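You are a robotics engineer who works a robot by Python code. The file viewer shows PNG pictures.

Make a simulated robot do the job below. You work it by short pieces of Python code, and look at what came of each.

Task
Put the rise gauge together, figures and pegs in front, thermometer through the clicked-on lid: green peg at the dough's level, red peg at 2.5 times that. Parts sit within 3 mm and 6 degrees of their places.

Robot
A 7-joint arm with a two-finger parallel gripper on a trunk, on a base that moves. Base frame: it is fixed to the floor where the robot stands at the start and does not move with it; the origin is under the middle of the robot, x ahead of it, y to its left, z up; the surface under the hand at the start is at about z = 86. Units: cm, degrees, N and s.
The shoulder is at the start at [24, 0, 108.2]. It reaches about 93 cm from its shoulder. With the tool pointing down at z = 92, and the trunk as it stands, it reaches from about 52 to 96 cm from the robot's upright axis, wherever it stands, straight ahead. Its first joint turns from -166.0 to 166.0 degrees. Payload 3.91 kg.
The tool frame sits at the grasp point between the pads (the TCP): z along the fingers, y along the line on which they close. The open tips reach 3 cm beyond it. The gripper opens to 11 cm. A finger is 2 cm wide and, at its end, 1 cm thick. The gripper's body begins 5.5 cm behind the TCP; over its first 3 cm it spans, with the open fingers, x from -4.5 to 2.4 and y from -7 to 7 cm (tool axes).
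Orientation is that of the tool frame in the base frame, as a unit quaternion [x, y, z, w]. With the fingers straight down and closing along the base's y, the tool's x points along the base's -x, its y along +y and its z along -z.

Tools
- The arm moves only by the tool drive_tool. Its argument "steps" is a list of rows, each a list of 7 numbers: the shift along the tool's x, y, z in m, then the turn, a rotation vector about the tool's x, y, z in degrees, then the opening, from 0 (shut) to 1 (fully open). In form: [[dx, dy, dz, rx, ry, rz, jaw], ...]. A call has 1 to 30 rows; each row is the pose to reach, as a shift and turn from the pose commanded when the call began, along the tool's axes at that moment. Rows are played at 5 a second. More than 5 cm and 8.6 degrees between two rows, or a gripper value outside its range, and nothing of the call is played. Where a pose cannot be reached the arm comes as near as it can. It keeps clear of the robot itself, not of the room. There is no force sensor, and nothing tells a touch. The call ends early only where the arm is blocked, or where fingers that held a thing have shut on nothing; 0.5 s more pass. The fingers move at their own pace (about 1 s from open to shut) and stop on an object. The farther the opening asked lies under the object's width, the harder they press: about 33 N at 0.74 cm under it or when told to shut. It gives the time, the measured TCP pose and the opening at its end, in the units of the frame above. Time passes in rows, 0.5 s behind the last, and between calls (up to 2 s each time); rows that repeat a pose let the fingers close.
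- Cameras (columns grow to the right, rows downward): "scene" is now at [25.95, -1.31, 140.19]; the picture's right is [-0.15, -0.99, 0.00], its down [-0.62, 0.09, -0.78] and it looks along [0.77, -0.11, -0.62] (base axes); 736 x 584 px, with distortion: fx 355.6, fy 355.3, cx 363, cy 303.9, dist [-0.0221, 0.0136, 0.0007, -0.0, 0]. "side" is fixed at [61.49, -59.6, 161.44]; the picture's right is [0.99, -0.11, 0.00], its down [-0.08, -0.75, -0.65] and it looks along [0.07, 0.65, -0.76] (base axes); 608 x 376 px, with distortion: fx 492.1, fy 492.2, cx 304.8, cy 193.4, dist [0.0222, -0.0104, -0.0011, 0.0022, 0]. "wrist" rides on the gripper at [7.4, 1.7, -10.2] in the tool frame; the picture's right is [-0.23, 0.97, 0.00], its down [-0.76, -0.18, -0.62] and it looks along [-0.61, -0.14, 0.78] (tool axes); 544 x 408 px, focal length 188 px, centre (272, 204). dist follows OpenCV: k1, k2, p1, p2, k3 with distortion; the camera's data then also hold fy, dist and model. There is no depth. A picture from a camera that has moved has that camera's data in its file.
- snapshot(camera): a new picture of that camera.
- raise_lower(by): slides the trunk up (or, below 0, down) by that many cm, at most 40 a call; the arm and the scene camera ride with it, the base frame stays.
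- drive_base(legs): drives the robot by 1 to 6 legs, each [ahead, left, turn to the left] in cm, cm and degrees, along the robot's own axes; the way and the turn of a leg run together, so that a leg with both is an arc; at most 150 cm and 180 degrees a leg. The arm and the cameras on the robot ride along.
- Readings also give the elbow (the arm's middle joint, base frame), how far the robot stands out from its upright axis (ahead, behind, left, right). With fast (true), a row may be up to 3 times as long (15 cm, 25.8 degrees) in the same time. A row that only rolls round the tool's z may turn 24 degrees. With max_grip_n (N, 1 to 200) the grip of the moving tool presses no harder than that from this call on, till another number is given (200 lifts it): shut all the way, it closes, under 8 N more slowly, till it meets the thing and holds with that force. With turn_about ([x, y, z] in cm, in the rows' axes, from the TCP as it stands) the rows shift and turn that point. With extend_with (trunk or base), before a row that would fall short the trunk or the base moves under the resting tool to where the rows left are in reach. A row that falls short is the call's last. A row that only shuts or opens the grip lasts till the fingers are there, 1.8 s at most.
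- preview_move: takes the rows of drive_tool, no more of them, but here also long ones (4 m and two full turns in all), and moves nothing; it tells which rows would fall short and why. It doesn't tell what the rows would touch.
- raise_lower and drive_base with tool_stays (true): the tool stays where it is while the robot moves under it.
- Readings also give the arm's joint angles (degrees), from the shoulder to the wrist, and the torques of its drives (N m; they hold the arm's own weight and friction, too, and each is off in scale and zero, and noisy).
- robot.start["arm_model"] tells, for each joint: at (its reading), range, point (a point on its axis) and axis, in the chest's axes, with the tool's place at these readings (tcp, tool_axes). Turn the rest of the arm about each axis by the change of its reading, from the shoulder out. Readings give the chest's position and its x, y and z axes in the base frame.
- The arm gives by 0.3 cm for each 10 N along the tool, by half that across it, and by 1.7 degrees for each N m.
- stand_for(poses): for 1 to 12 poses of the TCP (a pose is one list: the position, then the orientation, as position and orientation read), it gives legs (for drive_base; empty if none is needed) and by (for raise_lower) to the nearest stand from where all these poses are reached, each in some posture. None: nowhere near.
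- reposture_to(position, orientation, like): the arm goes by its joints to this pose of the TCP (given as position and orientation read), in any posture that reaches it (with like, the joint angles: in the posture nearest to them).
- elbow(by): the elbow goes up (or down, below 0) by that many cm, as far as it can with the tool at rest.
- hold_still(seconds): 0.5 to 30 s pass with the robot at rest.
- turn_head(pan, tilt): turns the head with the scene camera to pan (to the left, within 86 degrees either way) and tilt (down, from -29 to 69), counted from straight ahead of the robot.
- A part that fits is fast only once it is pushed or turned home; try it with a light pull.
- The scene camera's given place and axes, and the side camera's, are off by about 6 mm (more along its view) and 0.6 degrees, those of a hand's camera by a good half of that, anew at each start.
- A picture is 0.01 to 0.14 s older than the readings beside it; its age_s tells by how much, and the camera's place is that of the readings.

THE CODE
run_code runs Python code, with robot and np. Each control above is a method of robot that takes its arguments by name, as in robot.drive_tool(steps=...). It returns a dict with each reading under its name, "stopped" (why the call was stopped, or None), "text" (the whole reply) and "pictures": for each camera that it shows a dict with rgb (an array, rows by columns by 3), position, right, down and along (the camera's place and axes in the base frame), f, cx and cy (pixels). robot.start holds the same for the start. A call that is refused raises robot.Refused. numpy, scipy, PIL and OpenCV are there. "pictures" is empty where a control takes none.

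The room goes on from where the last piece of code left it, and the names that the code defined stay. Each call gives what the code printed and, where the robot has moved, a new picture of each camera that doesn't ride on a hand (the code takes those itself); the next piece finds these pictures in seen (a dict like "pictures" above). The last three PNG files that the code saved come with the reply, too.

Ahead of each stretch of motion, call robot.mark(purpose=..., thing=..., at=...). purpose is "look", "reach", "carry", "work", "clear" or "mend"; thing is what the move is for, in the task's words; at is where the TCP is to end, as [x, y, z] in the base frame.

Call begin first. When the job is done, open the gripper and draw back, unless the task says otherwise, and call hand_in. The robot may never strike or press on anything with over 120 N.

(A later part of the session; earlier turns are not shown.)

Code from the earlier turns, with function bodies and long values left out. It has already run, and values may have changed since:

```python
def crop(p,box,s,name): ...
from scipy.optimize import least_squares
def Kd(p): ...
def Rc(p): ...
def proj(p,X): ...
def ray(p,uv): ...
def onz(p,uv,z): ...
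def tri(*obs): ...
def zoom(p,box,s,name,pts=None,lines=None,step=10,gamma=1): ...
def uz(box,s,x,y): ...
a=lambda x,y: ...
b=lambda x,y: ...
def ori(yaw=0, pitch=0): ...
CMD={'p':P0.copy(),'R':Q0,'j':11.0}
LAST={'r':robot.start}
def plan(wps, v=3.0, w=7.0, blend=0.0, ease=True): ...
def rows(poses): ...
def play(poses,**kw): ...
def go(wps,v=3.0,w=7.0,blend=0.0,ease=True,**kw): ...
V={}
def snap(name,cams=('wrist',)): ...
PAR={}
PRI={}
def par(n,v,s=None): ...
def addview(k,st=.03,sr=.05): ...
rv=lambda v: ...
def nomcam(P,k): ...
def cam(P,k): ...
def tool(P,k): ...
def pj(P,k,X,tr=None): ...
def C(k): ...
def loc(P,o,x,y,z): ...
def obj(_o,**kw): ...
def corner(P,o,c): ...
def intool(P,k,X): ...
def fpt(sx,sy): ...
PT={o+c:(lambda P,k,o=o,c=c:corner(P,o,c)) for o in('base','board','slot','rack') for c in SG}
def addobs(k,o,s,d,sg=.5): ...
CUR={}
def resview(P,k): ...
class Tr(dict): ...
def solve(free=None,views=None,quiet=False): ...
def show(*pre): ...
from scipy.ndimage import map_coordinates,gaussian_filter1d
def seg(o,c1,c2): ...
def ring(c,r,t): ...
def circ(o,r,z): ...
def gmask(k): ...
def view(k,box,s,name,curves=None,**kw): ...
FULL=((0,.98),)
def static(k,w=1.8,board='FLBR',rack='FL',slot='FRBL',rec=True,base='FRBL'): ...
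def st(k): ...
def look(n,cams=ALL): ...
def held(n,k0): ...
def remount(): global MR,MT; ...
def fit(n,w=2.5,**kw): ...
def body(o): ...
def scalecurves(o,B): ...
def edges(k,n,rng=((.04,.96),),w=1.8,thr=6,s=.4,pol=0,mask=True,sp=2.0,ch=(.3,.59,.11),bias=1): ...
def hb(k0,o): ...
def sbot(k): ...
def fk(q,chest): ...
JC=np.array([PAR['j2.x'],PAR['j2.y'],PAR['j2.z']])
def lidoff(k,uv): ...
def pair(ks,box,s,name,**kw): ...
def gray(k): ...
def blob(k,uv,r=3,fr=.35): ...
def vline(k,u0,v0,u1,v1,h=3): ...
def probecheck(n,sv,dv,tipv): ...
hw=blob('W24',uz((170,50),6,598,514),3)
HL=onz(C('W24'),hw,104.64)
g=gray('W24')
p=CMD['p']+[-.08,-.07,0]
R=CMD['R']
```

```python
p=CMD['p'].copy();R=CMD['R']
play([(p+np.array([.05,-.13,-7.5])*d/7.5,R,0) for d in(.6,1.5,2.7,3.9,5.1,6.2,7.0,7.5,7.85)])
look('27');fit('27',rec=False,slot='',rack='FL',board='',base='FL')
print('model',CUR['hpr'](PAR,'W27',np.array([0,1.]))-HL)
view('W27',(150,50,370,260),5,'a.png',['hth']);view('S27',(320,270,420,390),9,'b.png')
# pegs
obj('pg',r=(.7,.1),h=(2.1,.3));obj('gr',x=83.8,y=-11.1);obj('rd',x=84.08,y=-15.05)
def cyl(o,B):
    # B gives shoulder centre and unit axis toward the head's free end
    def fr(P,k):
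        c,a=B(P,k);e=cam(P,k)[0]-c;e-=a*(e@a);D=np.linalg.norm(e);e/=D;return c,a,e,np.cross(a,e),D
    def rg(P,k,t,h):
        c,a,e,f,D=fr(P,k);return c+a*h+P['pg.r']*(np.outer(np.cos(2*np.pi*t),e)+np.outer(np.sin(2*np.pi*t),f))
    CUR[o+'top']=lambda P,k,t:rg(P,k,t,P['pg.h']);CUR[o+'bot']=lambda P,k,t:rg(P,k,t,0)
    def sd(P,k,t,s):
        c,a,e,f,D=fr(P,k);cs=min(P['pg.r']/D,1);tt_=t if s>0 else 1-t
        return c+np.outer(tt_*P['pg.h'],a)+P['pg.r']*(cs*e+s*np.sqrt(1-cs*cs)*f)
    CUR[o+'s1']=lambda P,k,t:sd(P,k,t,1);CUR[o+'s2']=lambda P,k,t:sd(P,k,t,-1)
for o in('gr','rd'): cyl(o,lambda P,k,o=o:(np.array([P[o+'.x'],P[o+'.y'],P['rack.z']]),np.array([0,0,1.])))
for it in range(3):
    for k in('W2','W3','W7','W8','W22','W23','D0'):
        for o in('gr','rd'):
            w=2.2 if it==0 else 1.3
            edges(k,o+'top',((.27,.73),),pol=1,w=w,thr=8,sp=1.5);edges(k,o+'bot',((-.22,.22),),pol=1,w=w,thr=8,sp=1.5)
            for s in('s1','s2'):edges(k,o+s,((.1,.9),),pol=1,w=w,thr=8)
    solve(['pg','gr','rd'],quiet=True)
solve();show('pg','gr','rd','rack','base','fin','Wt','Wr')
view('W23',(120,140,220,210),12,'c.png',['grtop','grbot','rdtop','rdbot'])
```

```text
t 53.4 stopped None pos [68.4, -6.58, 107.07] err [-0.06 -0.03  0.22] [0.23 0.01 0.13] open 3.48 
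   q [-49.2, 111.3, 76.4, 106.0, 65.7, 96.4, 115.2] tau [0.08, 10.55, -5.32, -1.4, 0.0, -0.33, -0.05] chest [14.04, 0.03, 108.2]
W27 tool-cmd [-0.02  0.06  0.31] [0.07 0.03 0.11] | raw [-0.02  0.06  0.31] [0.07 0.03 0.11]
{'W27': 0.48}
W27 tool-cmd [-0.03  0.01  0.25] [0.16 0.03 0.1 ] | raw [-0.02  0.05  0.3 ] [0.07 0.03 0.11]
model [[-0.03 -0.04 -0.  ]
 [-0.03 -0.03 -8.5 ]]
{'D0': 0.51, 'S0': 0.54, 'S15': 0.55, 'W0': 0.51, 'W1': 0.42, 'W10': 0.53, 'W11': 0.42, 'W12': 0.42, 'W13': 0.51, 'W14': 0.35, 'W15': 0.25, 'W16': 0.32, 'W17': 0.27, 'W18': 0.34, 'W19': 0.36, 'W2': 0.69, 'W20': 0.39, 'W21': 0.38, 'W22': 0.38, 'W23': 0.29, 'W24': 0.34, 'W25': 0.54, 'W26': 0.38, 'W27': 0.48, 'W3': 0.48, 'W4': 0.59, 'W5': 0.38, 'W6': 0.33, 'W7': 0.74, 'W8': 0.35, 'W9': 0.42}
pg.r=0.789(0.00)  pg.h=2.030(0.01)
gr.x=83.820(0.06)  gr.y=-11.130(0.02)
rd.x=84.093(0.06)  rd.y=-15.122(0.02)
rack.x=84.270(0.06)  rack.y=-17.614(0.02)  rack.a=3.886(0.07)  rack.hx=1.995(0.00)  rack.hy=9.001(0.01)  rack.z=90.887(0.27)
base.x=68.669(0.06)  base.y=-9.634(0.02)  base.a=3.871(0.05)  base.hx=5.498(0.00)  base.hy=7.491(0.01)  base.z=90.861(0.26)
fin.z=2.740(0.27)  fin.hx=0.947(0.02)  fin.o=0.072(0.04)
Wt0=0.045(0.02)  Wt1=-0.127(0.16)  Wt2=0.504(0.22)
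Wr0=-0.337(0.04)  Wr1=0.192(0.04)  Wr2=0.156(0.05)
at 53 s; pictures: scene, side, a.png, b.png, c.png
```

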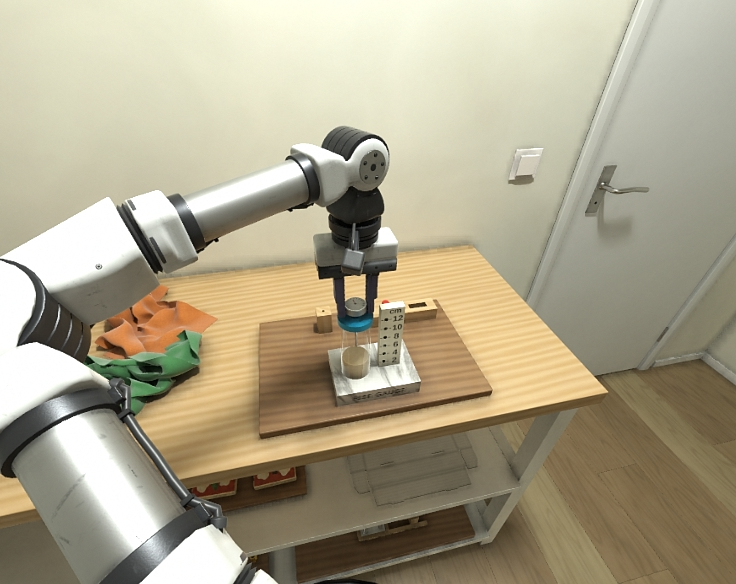

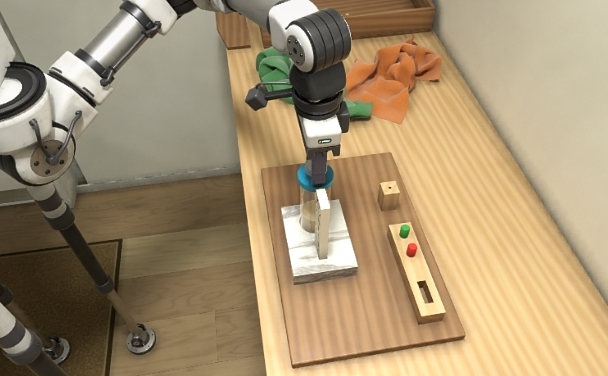

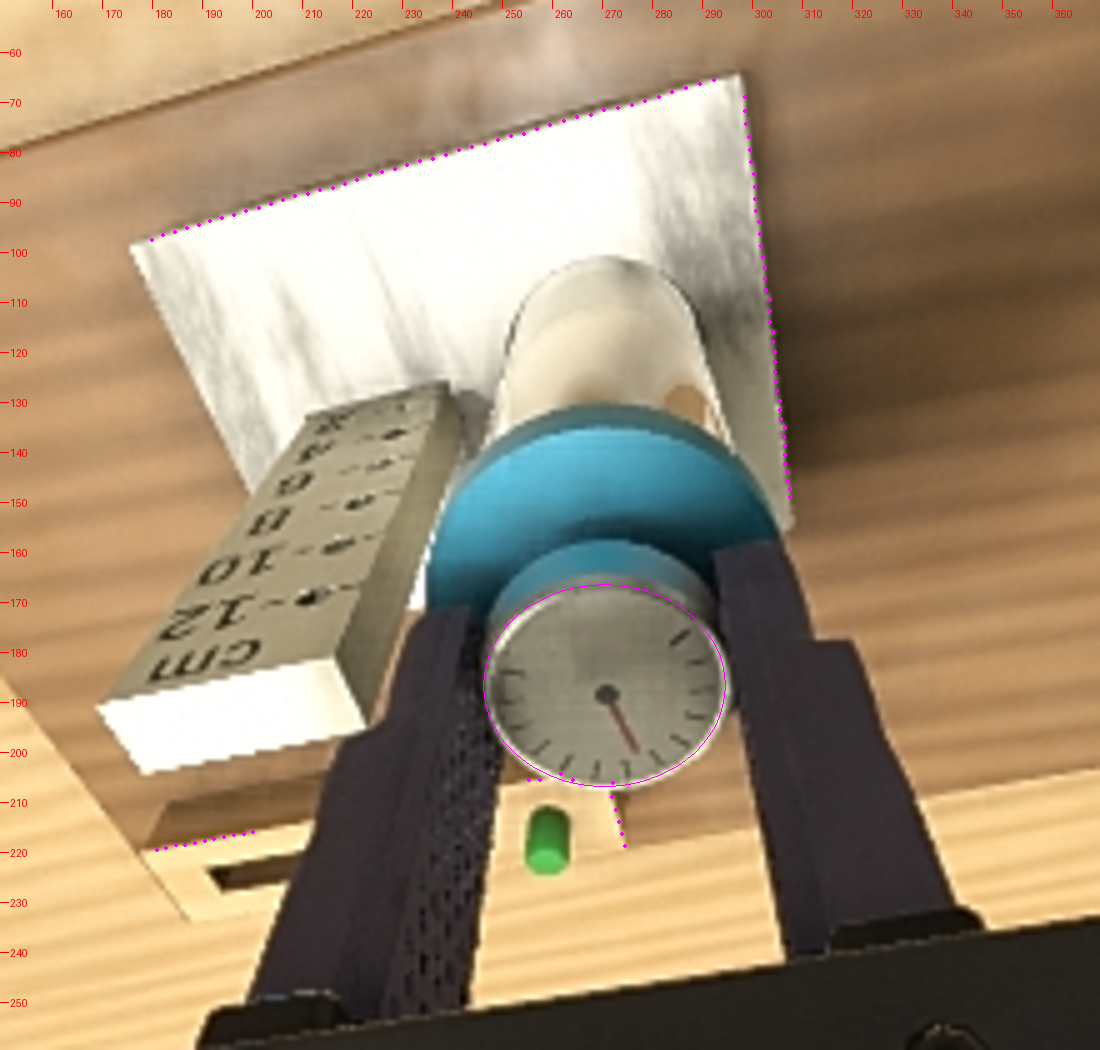

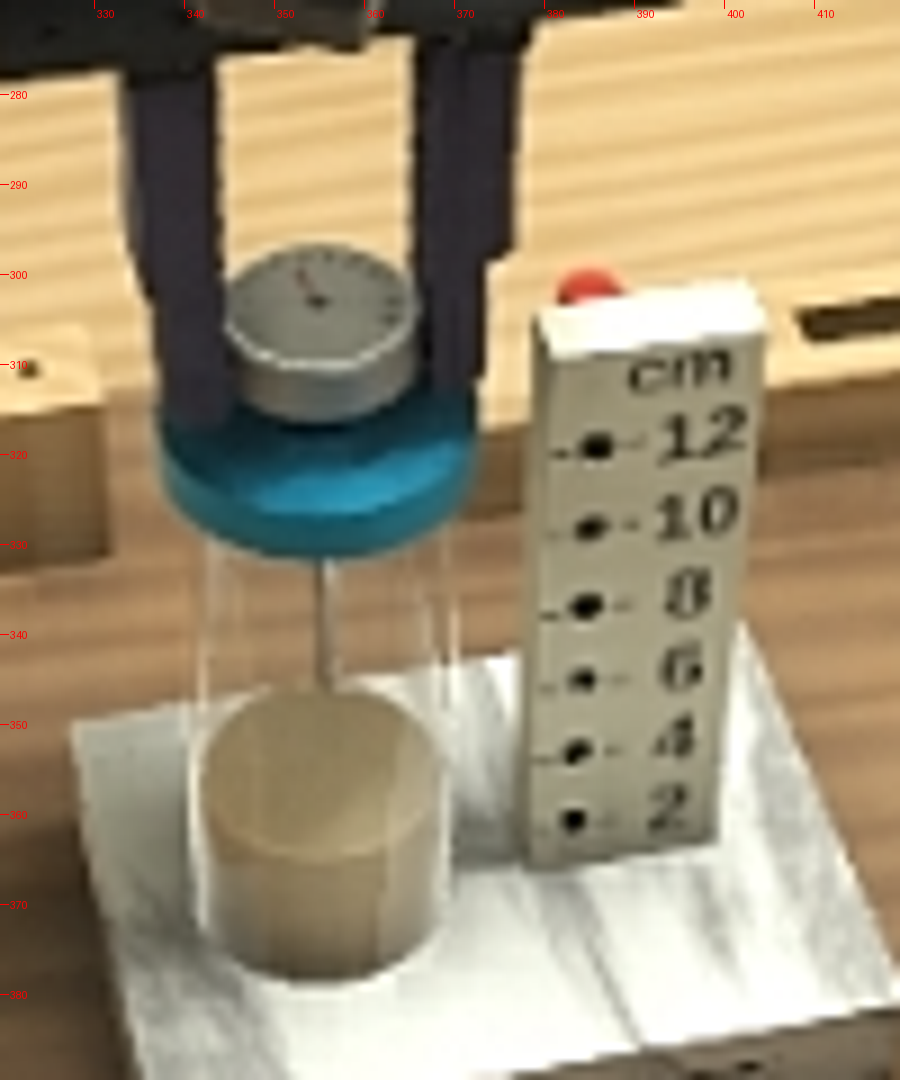

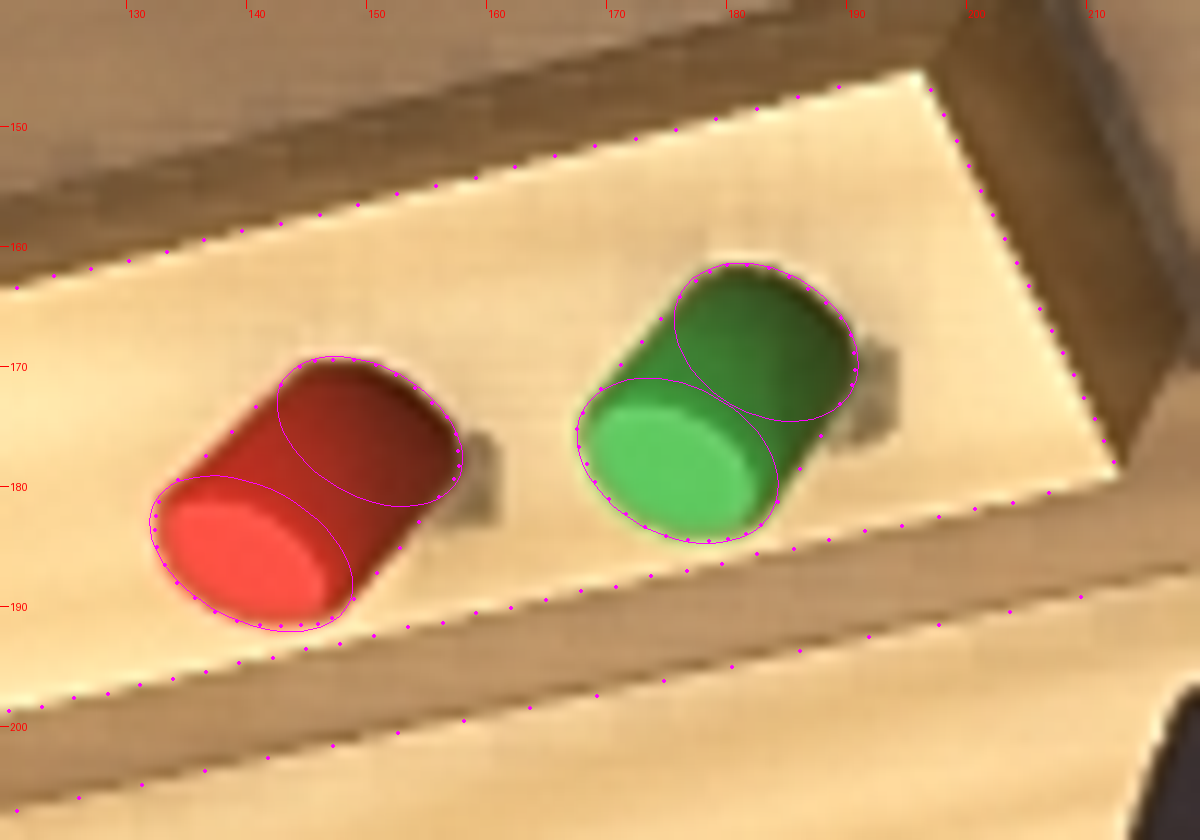

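```python
SL=loc(PAR,'base',PAR['slot.x'],PAR['slot.y'],PAR['base.z'])[0]
obj('s2',x=SL[0],y=SL[1],z=104.48,a=(3.87,1.0),rx=(0,.7),ry=(0,.7));scalecurves('s2',body('s2'))
def scfit(k):
    for e in 'FRBL':edges(k,'s2T'+e,((.15,.85),),pol=-1,thr=10)
    edges(k,'s2VFR',((.03,.8),),thr=8)
for it in range(2):
    for k in('W18','W19','W20','W21','W24','W25','W26','W27'):scfit(k)
    for e in 'FRBL':edges('D22','s2T'+e,((.15,.85),),pol=-1,thr=10)
    solve(['s2'],quiet=True)
show('s2');H4=PT['s2H4'](PAR,'W27')[0];H10=PT['s2H10'](PAR,'W27')[0];print(H4,H10,'dough',PAR['j2.zd'])
def peggeom(al):
    # shoulder centre and pin direction in the tool frame
    d=np.array([-np.sin(np.radians(al)),0,np.cos(np.radians(al))]);n=np.array([d[2],0,-d[0]])
    return np.array([-1,0,2.8])+.3*d+.2*n,d
def ikq(p,R,q0,chest):
    Rm=R.as_matrix()
    def f(q):
        pts,ax,t,T=fk(q,chest);return np.r_[t-p,30*(T.T-Rm).ravel(),.002*(q-q0)]
    return least_squares(f,q0).x
q0=np.array(LAST['r']['joint angles']);ch=np.array(LAST['r']['chest position'])
GP=np.array([PAR['gr.x'],PAR['gr.y'],PAR['rack.z']]);RP=np.array([PAR['rd.x'],PAR['rd.y'],PAR['rack.z']])
for al in(30,35,40,45):
    s,d=peggeom(al);Rp=ori(64,-al);Ri=ori(3.87,90-al)
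    for nm,G,H in(('green',GP,H4),('red',RP,H10)):
        a=G-Rp.apply(s);b=H-Ri.apply(s);c=b-Ri.apply(d)*4
        ps=[(np.array([68.5,-6.5,111]),ori(4),3),(a+[0,0,12],Rp,3),(a,Rp,3),(a+[0,0,18],Rp,3),(np.array([66,-18,113]),ori(10,20),3),(c+[0,0,10],Ri,3),(c,Ri,3),(b,Ri,3)]
        print(al,nm,robot.preview_move(steps=rows(ps))['text'])
        print('   ',ikq(a,Rp,q0,ch).round(),ikq(c,Ri,q0,ch).round(),ikq(b,Ri,q0,ch).round())
```

```text
s2.x=68.891(0.01)  s2.y=-12.628(0.01)  s2.z=104.492(0.02)  s2.a=3.893(0.18)  s2.rx=-0.462(0.22)  s2.ry=-0.445(0.15)
[ 68.2  -11.65  94.18] [ 68.15 -11.6  100.18] dough 94.2054359650394
30 green would fall short: row 6, 7, 8 (row 6: joint 4 at its end (1 is at the shoulder); short by 1.6 cm and 6.0 degrees; the last pose is in reach with the trunk moved by 5.0 cm; with extend_with the robot looks for a place from which the rows are in reach)
    [-31.  93.  88.  64.  59.  89.  82.] [-40. 100. 100. 153. 148. 105.  64.] [-43.  99. 100. 148. 149.  99.  70.]
30 red would fall short: row 6, 7, 8 (row 6: joint 4 at its end (1 is at the shoulder); short by 0.3 cm and 1.0 degrees; the last pose is in reach with the trunk moved by -5.0 cm; with extend_with the robot looks for a place from which the rows are in reach)
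    [-27.  93.  88.  63.  59.  88.  80.] [-43. 106.  86. 153. 134. 103.  67.] [-46. 105.  88. 148. 137.  97.  72.]
35 green would fall short: row 6, 7, 8 (row 6: joint 4 at its end (1 is at the shoulder); short by 0.9 cm and 3.0 degrees; another posture of the arm reaches the last pose; with extend_with the robot looks for a place from which the rows are in reach)
    [-31.  91.  87.  62.  56.  90.  84.] [-42. 101.  96. 152. 140. 102.  66.] [-44. 100.  96. 146. 142.  96.  72.]
35 red would fall short: row 7 (row 7: joint 4 at its end (1 is at the shoulder); short by 8.0 cm and 0.0 degrees; another posture of the arm reaches the last pose; with extend_with the robot looks for a place from which the rows are in reach)
    [-27.  91.  87.  60.  56.  88.  82.] [-45. 107.  83. 151. 127.  99.  69.] [-47. 105.  84. 146. 130.  95.  75.]
40 green would fall short: row 7 (row 7: joint 4 at its end (1 is at the shoulder); short by 10.0 cm and 0.0 degrees; another posture of the arm reaches the last pose; with extend_with the robot looks for a place from which the rows are in reach)
    [-31.  89.  85.  59.  53.  91.  86.] [-43. 101.  92. 150. 133.  98.  69.] [-45. 100.  92. 145. 135.  94.  74.]
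40 red would fall short: row 7 (row 7: joint 4 at its end (1 is at the shoulder); short by 4.2 cm and 0.0 degrees; another posture of the arm reaches the last pose; with extend_with the robot looks for a place from which the rows are in reach)
    [-27.  89.  85.  58.  54.  90.  84.] [-46. 107.  79. 149. 120.  96.  72.] [-47. 106.  82. 144. 123.  92.  77.]
45 green would fall short: row 7 (row 7: joint 4 at its end (1 is at the shoulder); short by 5.0 cm and 0.0 degrees; another posture of the arm reaches the last pose; with extend_with the robot looks for a place from which the rows are in reach)
    [-31.  87.  84.  56.  51.  93.  88.] [-45. 102.  89. 149. 126.  95.  71.] [-46. 101.  90. 143. 127.  91.  77.]
45 red every row is in reach
    [-27.  87.  84.  55.  51.  91.  86.] [-48. 108.  77. 147. 113.  94.  75.] [-48. 107.  80. 141. 116.  90.  80.]
at 53 s; pictures: scene, side
```

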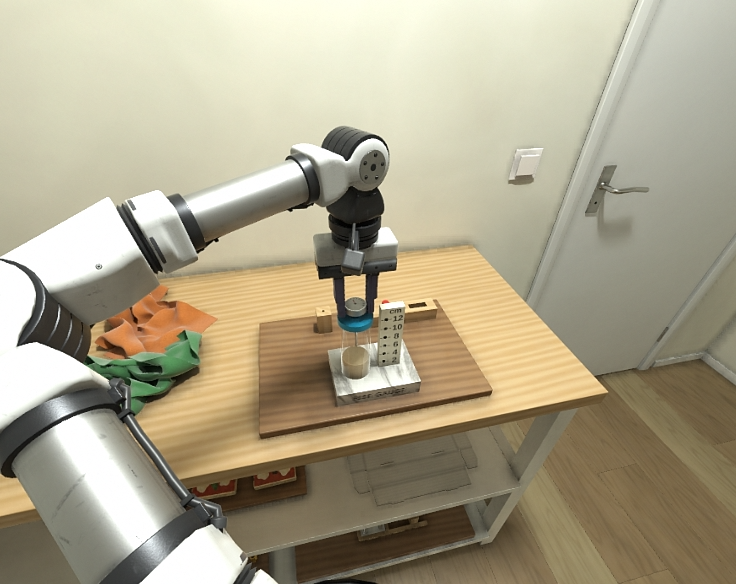

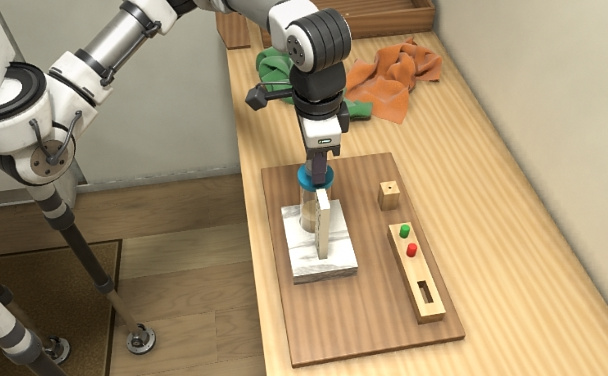

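```python
p=CMD['p'].copy();R=CMD['R']
robot.mark(purpose='clear',thing='thermometer',at=[p[0],p[1],112])
play([(p+[0,0,.35],R,4.3)])
go([([p[0],p[1],112.5],None,4.3)],v=2.5)
robot.mark(purpose='reach',thing='green peg',at=[83.9,-8.9,94.0])
r=robot.drive_base(legs=[[-7,0,0]],tool_stays=True);print(r['text']);LAST['r']=r
for n_,s_ in(('B.x',.5),('B.y',.5),('B.z',.03),('B.a',.5)):par(n_,0,s_)
def nomcam(P,k):
    p=V[k];R=p['Rc'];t=p['position']
    if k[0]=='W':
        t=t+np.array([P[f'{k}_t{i}'] for i in range(3)]);R=rv([P[f'{k}_r{i}'] for i in range(3)])@R
    if k[0]!='D' and int(k[1:])>=28:
        Z=rv([0,0,P['B.a']]);c=np.array([70,-10,0.]);t=Z@(t-c)+c+[P['B.x'],P['B.y'],P['B.z']];R=Z@R
    return t,R
look('28')
view('W28',(150,30,370,260),5,'a.png',['baseF','baseL','baseR','s2TF','s2TB','rackF'])
```

```text
t 54.1 stopped None pos [68.41, -6.6, 107.06] err [-0.05 -0.05 -0.14] [ 0.23 -0.11  0.13] open 4.28 
   q [-49.2, 111.4, 76.3, 106.1, 65.6, 96.5, 115.1] tau [-1.01, 12.87, -8.5, -2.92, 0.02, -0.05, 0.01] chest [14.09, 0.01, 108.16]
t 55.2 stopped None pos [68.32, -6.56, 112.49] err [-0.14 -0.01 -0.01] [ 0.12 -0.23  0.13] open 4.28 
   q [-48.4, 114.8, 72.1, 101.0, 61.8, 101.3, 116.5] tau [-0.85, 13.13, -8.09, -3.49, 0.0, 0.1, 0.03] chest [14.08, 0.0, 108.18]
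time_s: 57.2
position: [68.47, -6.52, 112.41]
orientation: [-0.036, 0.999, 0.001, 0.001]
opening: 4.28
joint angles: [-40.4, 114.4, 78.2, 86.0, 65.9, 102.5, 125.1]
joint torques: [-0.31, 15.13, -8.22, -2.99, 0.09, -0.05, 0.07]
elbow: [44.1, 18.15, 124.05]
trunk travel left (down, up): [-59.7, 8.5]
robot x, y, heading: [-6.89, 0.25, 0.0]
stands out: [80.6, 34.0, 34.0, 34.0]
chest position: [6.95, -0.1, 108.24]
chest axes: [[1.0, 0.0, 0.0001], [0.0, 1.0, 0.0], [-0.0001, 0.0, 1.0]]
head pan, tilt: [-8.3, 38.6]
W28 tool-cmd [ 0.03  0.02 -0.13] [0.13 0.06 0.02] | raw [ 0.03  0.02 -0.13] [0.13 0.06 0.02]
at 57 s; pictures: scene, side, a.png
```

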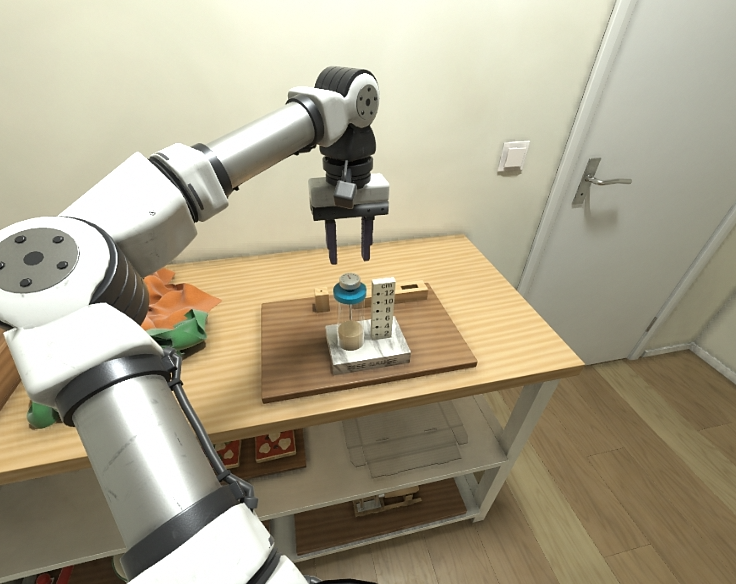

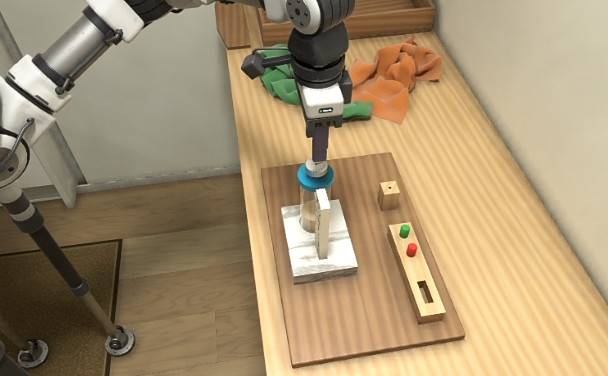

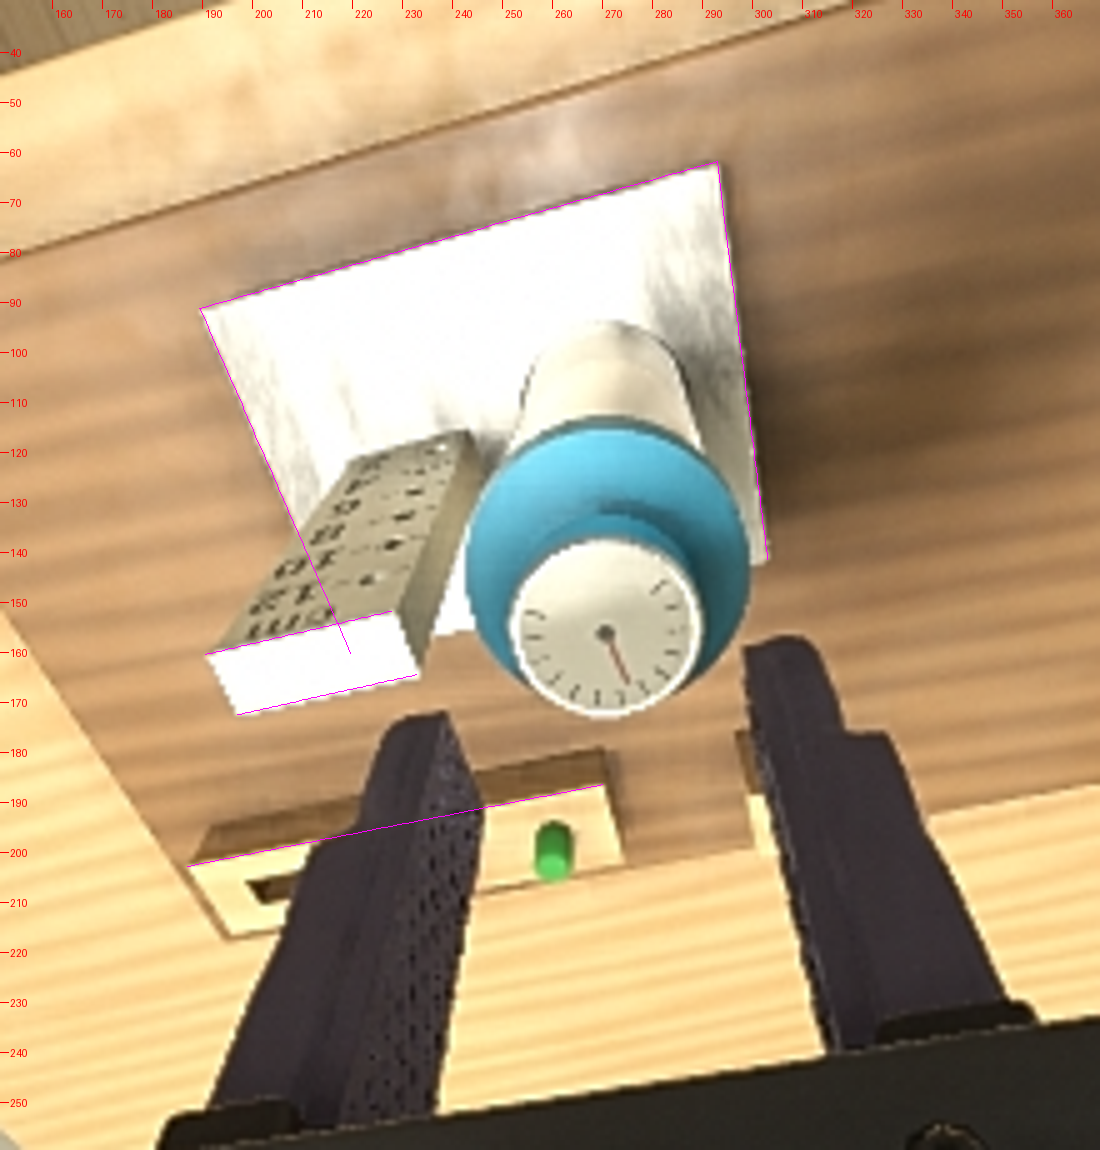

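```python
for n_,s_ in(('B.x',.02),('B.y',.02),('B.z',.01),('B.a',.02)):par(n_,0,s_)
fit('28',rec=False,slot='',rack='FL',board='',base='FL');scfit('W28')
AL=38
dP=np.array([-np.sin(np.radians(AL)),0,np.cos(np.radians(AL))]);nP=np.array([dP[2],0,-dP[0]])
def sP(): return np.array([-1,0,PAR['fin.z']+.03])+.27*dP+.25*nP
Rp=ori(86,-AL);Ri=ori(3.87,90-AL)
def sdbox(X,c,h,a=3.87):
    q=abs((X-c)@rv([0,0,a]))-h;return np.linalg.norm(np.clip(q,0,None),axis=1)+np.minimum(q.max(1),0)
def sdcyl(X,c,r,z0,z1):
    q=np.c_[np.linalg.norm(X[:,:2]-c[:2],axis=1)-r,abs(X[:,2]-(z0+z1)/2)-(z1-z0)/2];return np.linalg.norm(np.clip(q,0,None),axis=1)+np.minimum(q.max(1),0)
OB={'scale':lambda X:sdbox(X,[68.9,-12.63,97.7],[.7,2,6.8]),'jar':lambda X:sdcyl(X,HL,2.6,90,103),'lid':lambda X:sdcyl(X,HL,2.92,102.4,103.6),'thermo':lambda X:sdcyl(X,HL,1.8,103,106),
'base':lambda X:sdbox(X,[68.67,-9.63,89.4],[5.5,7.5,1.5]),'rack':lambda X:sdbox(X,[84.27,-17.6,89.4],[2,9,1.5]),'holder':lambda X:sdbox(X,[83.05,-1.5,90.4],[1.6,1.6,2.6]),'table':lambda X:sdbox(X,[86,0,85],[30,60,2.9])}
def grid(b,n=5): return np.array(np.meshgrid(*[np.linspace(*x,n) for x in b])).reshape(3,-1).T
def clearance(poses,peg=False):
    q=np.array(LAST['r']['joint angles']);ch=np.array(LAST['r']['chest position']);best={};qs=[]
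    for i,(p,R,j) in enumerate(poses):
        h=max(j,1.6)/2
        parts={'fing':(np.vstack([grid(((-1,1),(s*h,s*(h+1)),(0,2.8))) for s in(1,-1)]+[grid(((-1.1,1.1),(s*h,s*(h+1.55)),(-5.5,.3))) for s in(1,-1)]),0),
               'body':(grid(((-4.5,3),(-7,7),(-13,-5.5)),9),0),'cam':(np.array([[8.3,1.9,-11.3]]),2.6)}
        if peg:parts['peg']=(sP()+np.outer(np.linspace(-2.2,1.4,6),dP),.5)
        parts={k:(p+R.apply(X),r) for k,(X,r) in parts.items()}
        q=ikq(p,R,q,ch);qs.append(q);pts=fk(q,ch)[0]
        parts['arm']=(np.vstack([np.linspace(pts[a],pts[a+1],8) for a in(2,3,4,5)]),5.5)
        for k,(X,r) in parts.items():
            for o,f in OB.items():
                d=f(X).min()-r
                if d<best.get((k,o),(4.5,))[0]:best[(k,o)]=(round(float(d),1),i)
    print(len(poses),best);print('  qmin',np.min(qs,0).round(),'qmax',np.max(qs,0).round())
GP=np.array([PAR['gr.x'],PAR['gr.y'],PAR['rack.z']]);a_=GP-Rp.apply(sP());print(a_)
path1=plan([([78,-7.5,111.5],ori(35,-12),3.8),([a_[0],a_[1],104],ori(75,-33),3.4),(a_+[0,0,3.6],Rp,3.2)],v=3,w=7.5,blend=.8)
clearance(path1+[(a_,Rp,3)]);print(robot.preview_move(steps=rows(path1+[(a_,Rp,3)]))['text'])
def carrypath(H,a):
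    b=H-Ri.apply(sP());ax=Ri.apply(dP)
    return plan([(a+[0,0,4],None,None),([82,-15,102],ori(66,-25),None),([73,-22,104],ori(30,12),None),([62.5,-19.5,103.5],ori(9,43),None),(b-ax*4.3+[0,0,1.5],Ri,None),(b-ax*3.4,Ri,None)],v=3,w=7.8,blend=.9)
sv=dict(CMD);CMD.update(p=a_,R=Rp,j=0);path2=carrypath(H4,a_);CMD.update(sv)
clearance(path2[2:],True);clearance([(H4-Ri.apply(sP()),Ri,2.2)]);clearance([(H10-Ri.apply(sP()),Ri,2.2)])
print(robot.preview_move(steps=rows(path1[3::4]+[(a_,Rp,3)]+path2[::-1][::2][::-1]))['text'])
```

```text
{'W28': 0.36}
W28 tool-cmd [-0.05  0.03 -0.1 ] [0.12 0.02 0.07] | raw [ 0.04  0.02 -0.13] [0.13 0.05 0.02]
[83.9  -9.96 93.96]
15 {('fing', 'thermo'): (3.4, 1), ('fing', 'rack'): (0.2, 14), ('fing', 'table'): (3.2, 14), ('body', 'holder'): (2.5, 14)}
  qmin [-38.  90.  80.  34.  55.  80.  71.] qmax [-17. 114.  88.  82.  65. 110. 123.]
every row is in reach
19 {('peg', 'rack'): (3.6, 0), ('body', 'scale'): (4.1, 6), ('fing', 'scale'): (3.4, 12), ('peg', 'scale'): (1.4, 18), ('fing', 'jar'): (2.8, 18), ('peg', 'jar'): (2.7, 18), ('fing', 'base'): (1.9, 18), ('peg', 'base'): (2.8, 18)}
  qmin [-43.  96.  85.  43.  57.  77.  64.] qmax [-16. 123. 102. 140. 133.  97.  88.]
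1 {('fing', 'scale'): (0.2, 0), ('fing', 'jar'): (0.5, 0), ('fing', 'base'): (1.9, 0), ('body', 'jar'): (2.7, 0), ('body', 'lid'): (2.4, 0), ('body', 'thermo'): (3.6, 0)}
  qmin [-45.  96.  93. 134. 140.  88.  83.] qmax [-45.  96.  93. 134. 140.  88.  83.]
1 {('fing', 'scale'): (0.2, 0), ('fing', 'jar'): (0.5, 0), ('fing', 'lid'): (0.9, 0), ('fing', 'thermo'): (2.2, 0), ('body', 'thermo'): (4.2, 0)}
  qmin [-46. 102.  85. 133. 130.  88.  86.] qmax [-46. 102.  85. 133. 130.  88.  86.]
every row is in reach
at 57 s; pictures: scene, side
```

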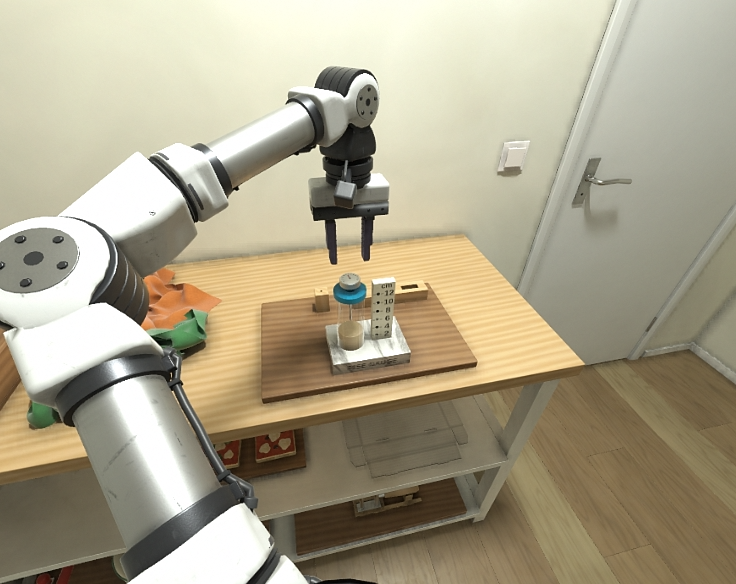

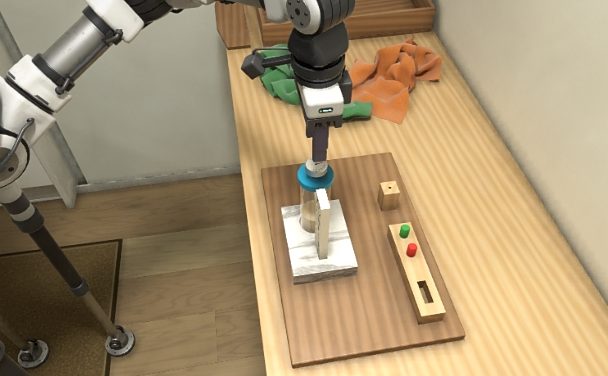

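```python
robot.mark(purpose='reach',thing='green peg',at=a_.tolist())
play(path1)
look('29')
r=LAST['r'];print(fk(r['joint angles'],np.array(r['chest position']))[0][3:6])
view('W29',(100,0,544,290),3,'a.png',['rackF','rackB','rackL','rackR','baseB','grtop','rdtop','boardB'])
```

```text
t 60.3 stopped None pos [83.99, -9.89, 97.61] err [0.09 0.07 0.05] [0.11 0.26 0.05] open 3.18 
   q [-27.5, 92.7, 84.8, 50.5, 55.3, 83.1, 71.1] tau [-0.71, 20.6, -7.98, 0.14, -0.66, -0.26, 0.08] chest [6.98, -0.1, 108.24]
W29 tool-cmd [-0.1   0.12  0.03] [-0.02  0.27  0.13] | raw [-0.1   0.12  0.03] [-0.02  0.27  0.13]
[[ 50.48  13.39 110.25]
 [ 62.42  12.15 111.33]
 [ 84.84   2.6  113.77]]
at 60 s; pictures: scene, side, a.png
```

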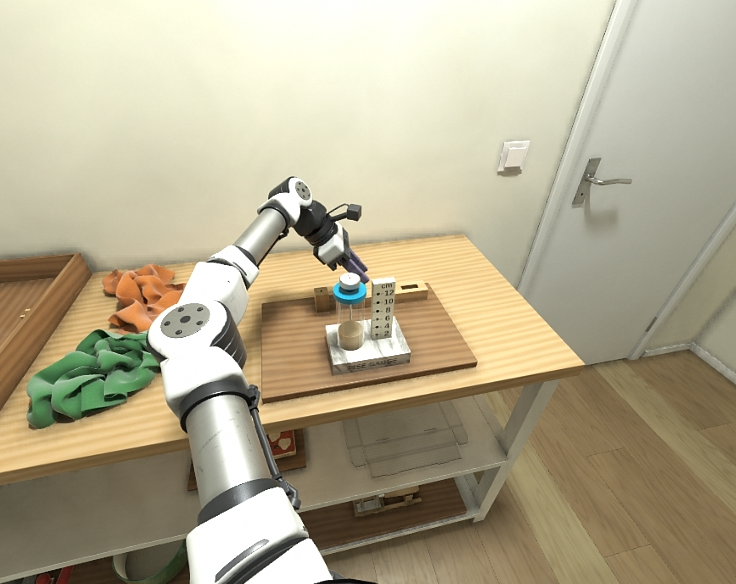

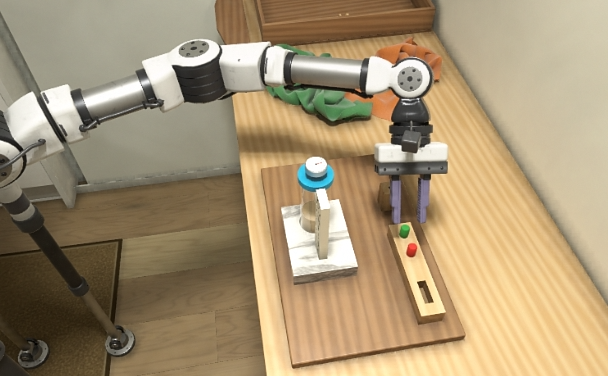

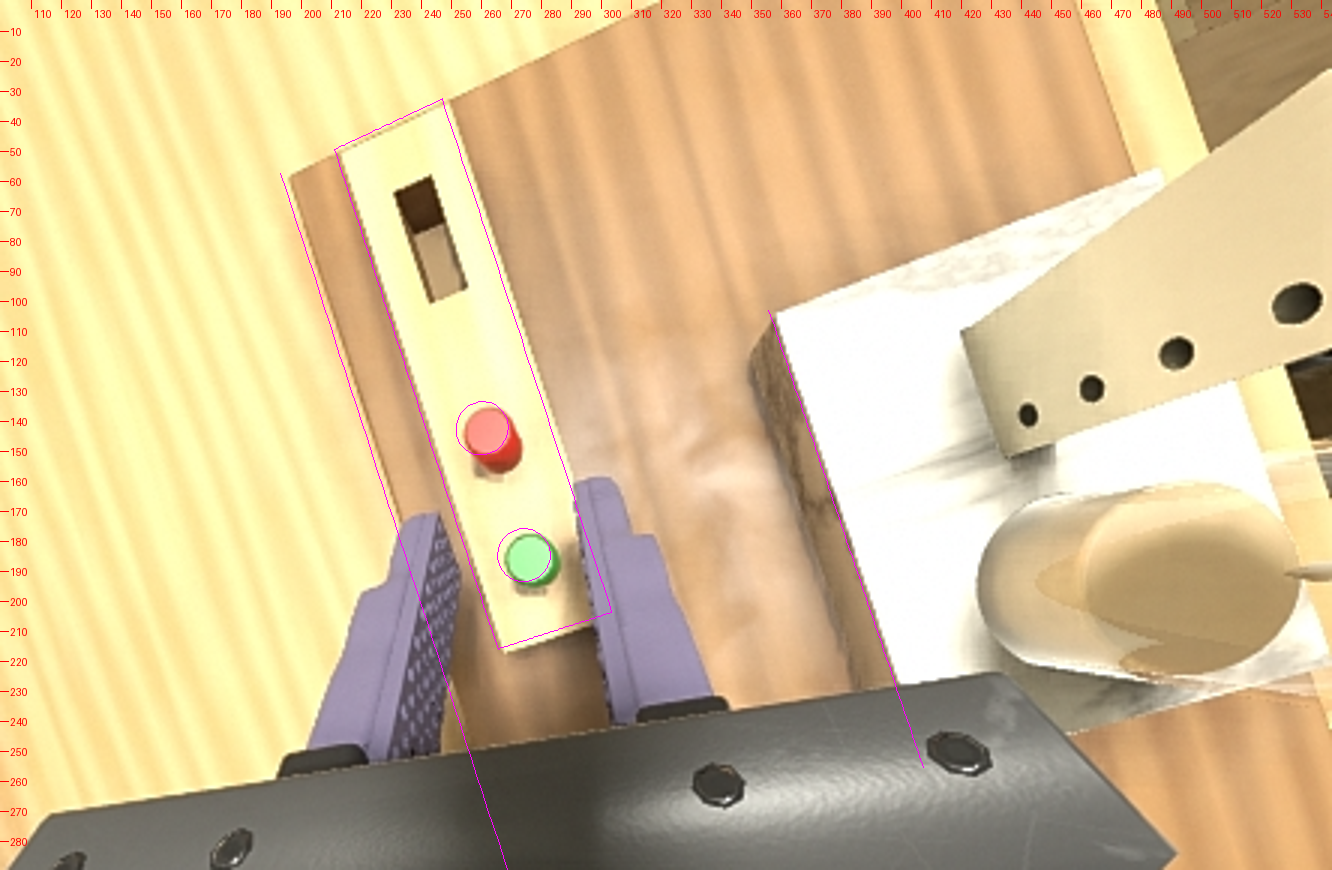

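```python
def pegedges(k,o,w=1.3,**kw):
    edges(k,o+'top',((.27,.73),),pol=1,w=w,thr=8,sp=1.5,**kw);edges(k,o+'bot',((-.22,.22),),pol=1,w=w,thr=8,sp=1.5,**kw)
for h in(2,4,6,8,10,12):
    def hp(P,k,h=h):
        t,R=body('s2')(P,k);return (t+R@np.array([P['scd.hx'],P['scd.hy0'],-P['scd.h12']-(12-h)]))[None]
    PT[f's2Hb{h}']=hp
par('scd.rh',.31,.1)
def holecurves(o):
  for h in(2,4,6,8,10,12):
    for sx,nm in((-1,'h'),(1,'hb')):
        def f(P,k,t,h=h,sx=sx):
            c,R=body(o)(P,k);return c+np.c_[sx*P['scd.hx']+0*t,P['scd.hy0']+sx*P['scd.rh']*np.cos(2*np.pi*t),-P['scd.h12']-(12-h)+P['scd.rh']*np.sin(2*np.pi*t)]@R.T
        CUR[f'{o}{nm}{h}']=f
holecurves('s2')
def rackfit(n,pegs=('gr','rd'),sc='s2'):
    k='W'+n;fit(n,w=3.2,rec=False,slot='',rack='FLB',board='',base='B')
    edges(k,'baseR',pol=-1,thr=12);edges(k,'boardB',((.02,.4),),pol=1,thr=10,s=.7)
    for o in pegs:pegedges(k,o)
    solve([k+'_'],[k],True)
    if sc:
        for h in(2,4,6,8):edges(k,f'{sc}hb{h}',FULL,pol=1,thr=15,w=2.2)
    st(k)
rackfit('29');solve();show('Wt','Wr','fin','rack','gr','rd','s2','scd','base');st('W29')
GP=np.array([PAR['gr.x'],PAR['gr.y'],PAR['rack.z']]);t,R=tool(PAR,'W29');print(t+R@sP()-GP)
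view('W29',(200,80,544,240),4,'a.png',['grtop','rdtop'])
```

```text
{'W29': 0.25}
W29 tool-cmd [ 0.07 -0.04  0.1 ] [-0.03  0.24  0.12] | raw [-0.09  0.12  0.03] [-0.01  0.27  0.12]
W29 tool-cmd [ 0.06 -0.04  0.11] [-0.03  0.17  0.08] | raw [-0.09  0.12  0.03] [-0.01  0.27  0.12]
{'D0': 0.52, 'D22': 0.45, 'S0': 0.54, 'S15': 0.56, 'W0': 0.51, 'W1': 0.42, 'W10': 0.53, 'W11': 0.42, 'W12': 0.42, 'W13': 0.51, 'W14': 0.36, 'W15': 0.25, 'W16': 0.32, 'W17': 0.27, 'W18': 0.6, 'W19': 0.62, 'W2': 0.69, 'W20': 0.58, 'W21': 0.6, 'W22': 0.38, 'W23': 0.29, 'W24': 0.66, 'W25': 0.63, 'W26': 0.6, 'W27': 0.74, 'W28': 0.69, 'W29': 0.36, 'W3': 0.48, 'W4': 0.62, 'W5': 0.38, 'W6': 0.34, 'W7': 0.74, 'W8': 0.36, 'W9': 0.42}
Wt0=0.042(0.02)  Wt1=-0.241(0.05)  Wt2=0.594(0.11)
Wr0=-0.318(0.04)  Wr1=0.180(0.04)  Wr2=0.162(0.05)
fin.z=2.948(0.09)  fin.hx=0.954(0.01)  fin.o=0.098(0.03)
rack.x=84.222(0.05)  rack.y=-17.609(0.02)  rack.a=3.869(0.06)  rack.hx=1.990(0.00)  rack.hy=8.998(0.01)  rack.z=90.747(0.11)
gr.x=83.779(0.05)  gr.y=-11.122(0.02)
rd.x=84.049(0.05)  rd.y=-15.114(0.02)
s2.x=68.847(0.05)  s2.y=-12.616(0.02)  s2.z=104.358(0.11)  s2.a=4.090(0.16)  s2.rx=0.007(0.09)  s2.ry=-0.055(0.07)
scd.hx=0.703(0.00)  scd.hy=1.997(0.00)  scd.L=16.000(0.00)  scd.hy0=1.103(0.01)  scd.h12=2.290(0.02)  scd.rh=0.325(0.00)
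base.x=68.627(0.05)  base.y=-9.631(0.02)  base.a=3.861(0.05)  base.hx=5.495(0.00)  base.hy=7.489(0.01)  base.z=90.712(0.11)
W29 tool-cmd [0.03 0.07 0.04] [0.02 0.19 0.08] | raw [-0.09  0.12  0.03] [-0.01  0.27  0.12]
[ 0.06 -0.06  3.62]
at 60 s; pictures: a.png
```

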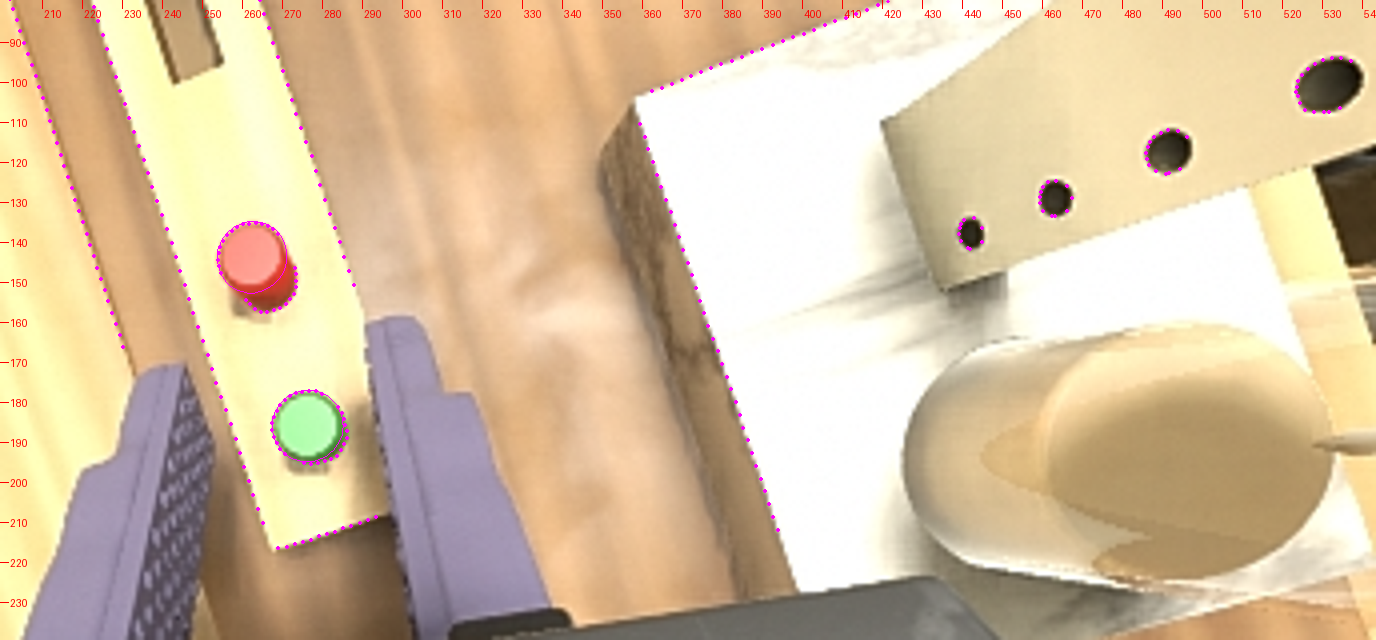

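```python
PRI['fin.z']=(2.97,.05)
e=t+R@sP()-GP
go([(CMD['p']-e+[0,0,.12],None,2.4)],v=1.5)
look('30');rackfit('30',sc=None);t,R=tool(PAR,'W30');e=t+R@sP()-GP;print(e,e@R)
view('W30',(220,120,330,240),9,'a.png',['grtop','grbot'])
```

```text
t 61.7 stopped None pos [83.85, -9.69, 93.88] err [ 0.01  0.21 -0.18] [0.11 0.11 0.1 ] open 2.3 
   q [-28.5, 89.8, 85.9, 52.2, 56.7, 80.6, 72.4] tau [-0.66, 20.71, -7.92, 0.13, -0.69, -0.16, -0.02] chest [6.97, -0.1, 108.24]
W30 tool-cmd [-0.08  0.23 -0.06] [0.04 0.11 0.03] | raw [-0.08  0.23 -0.06] [0.04 0.11 0.03]
{'W30': 0.17}
W30 tool-cmd [-0.05  0.26 -0.14] [0.09 0.11 0.06] | raw [-0.07  0.23 -0.07] [0.05 0.11 0.03]
W30 tool-cmd [-0.05  0.26 -0.14] [0.07 0.08 0.06] | raw [-0.07  0.23 -0.07] [0.05 0.11 0.03]
[-0.08  0.19 -0.06] [-0.19  0.09 -0.07]
at 62 s; pictures: scene, side, a.png
```

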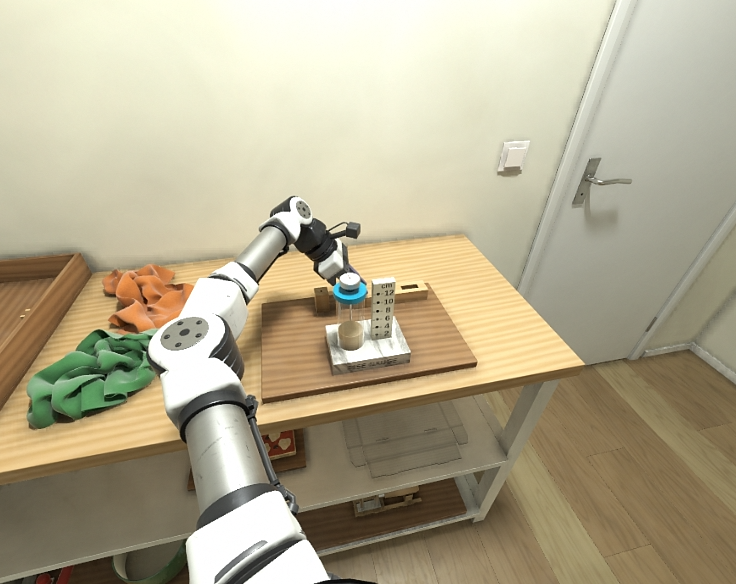

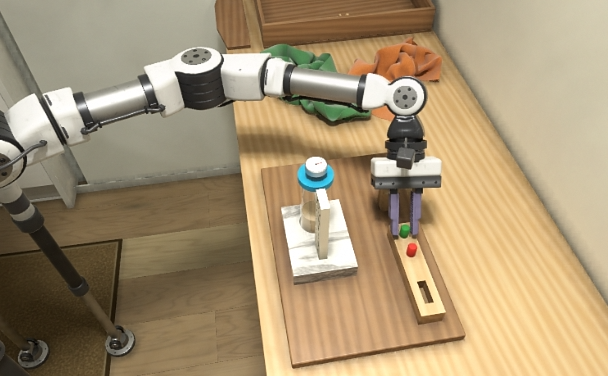

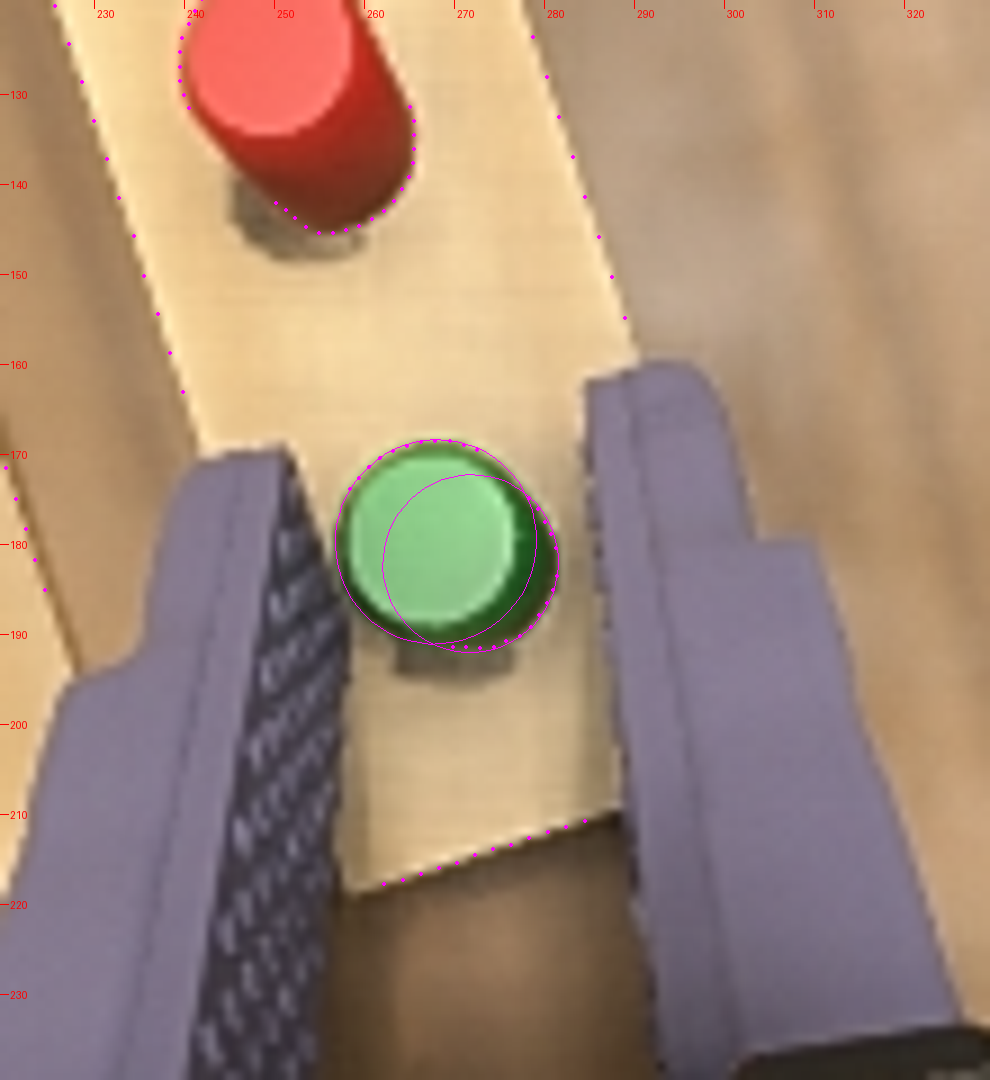

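```python
go([(CMD['p']+[.08,-.16,0],None,0)],max_grip_n=22)
look('31');rackfit('31',pegs=('rd',),sc=None);t,R=tool(PAR,'W31');e=t+R@sP()-GP;print(e,e@R)
view('W31',(235,145,310,220),13,'a.png',['grtop','grbot']);pair(['D30','D31'],(380,205,430,265),12,'b.png')
```

```text
t 62.3 stopped None pos [83.88, -9.83, 94.02] err [-0.04  0.23 -0.04] [0.11 0.11 0.1 ] open 1.49 
   q [-28.1, 89.8, 85.9, 51.7, 56.7, 80.7, 72.4] tau [-0.14, 21.01, -7.76, -0.08, -0.72, -0.18, 0.02] chest [6.97, -0.1, 108.24]
W31 tool-cmd [-0.12  0.2  -0.19] [0.06 0.1  0.03] | raw [-0.12  0.2  -0.2 ] [0.06 0.1  0.03]
{'W31': 0.19}
W31 tool-cmd [-0.02  0.2  -0.14] [0.07 0.07 0.08] | raw [-0.12  0.21 -0.19] [0.06 0.1  0.03]
W31 tool-cmd [-0.02  0.19 -0.14] [0.06 0.06 0.09] | raw [-0.12  0.21 -0.19] [0.06 0.1  0.03]
[ 0.03 -0.04 -0.06] [-0.01 -0.03  0.07]
at 62 s; pictures: scene, side, a.png, b.png
```

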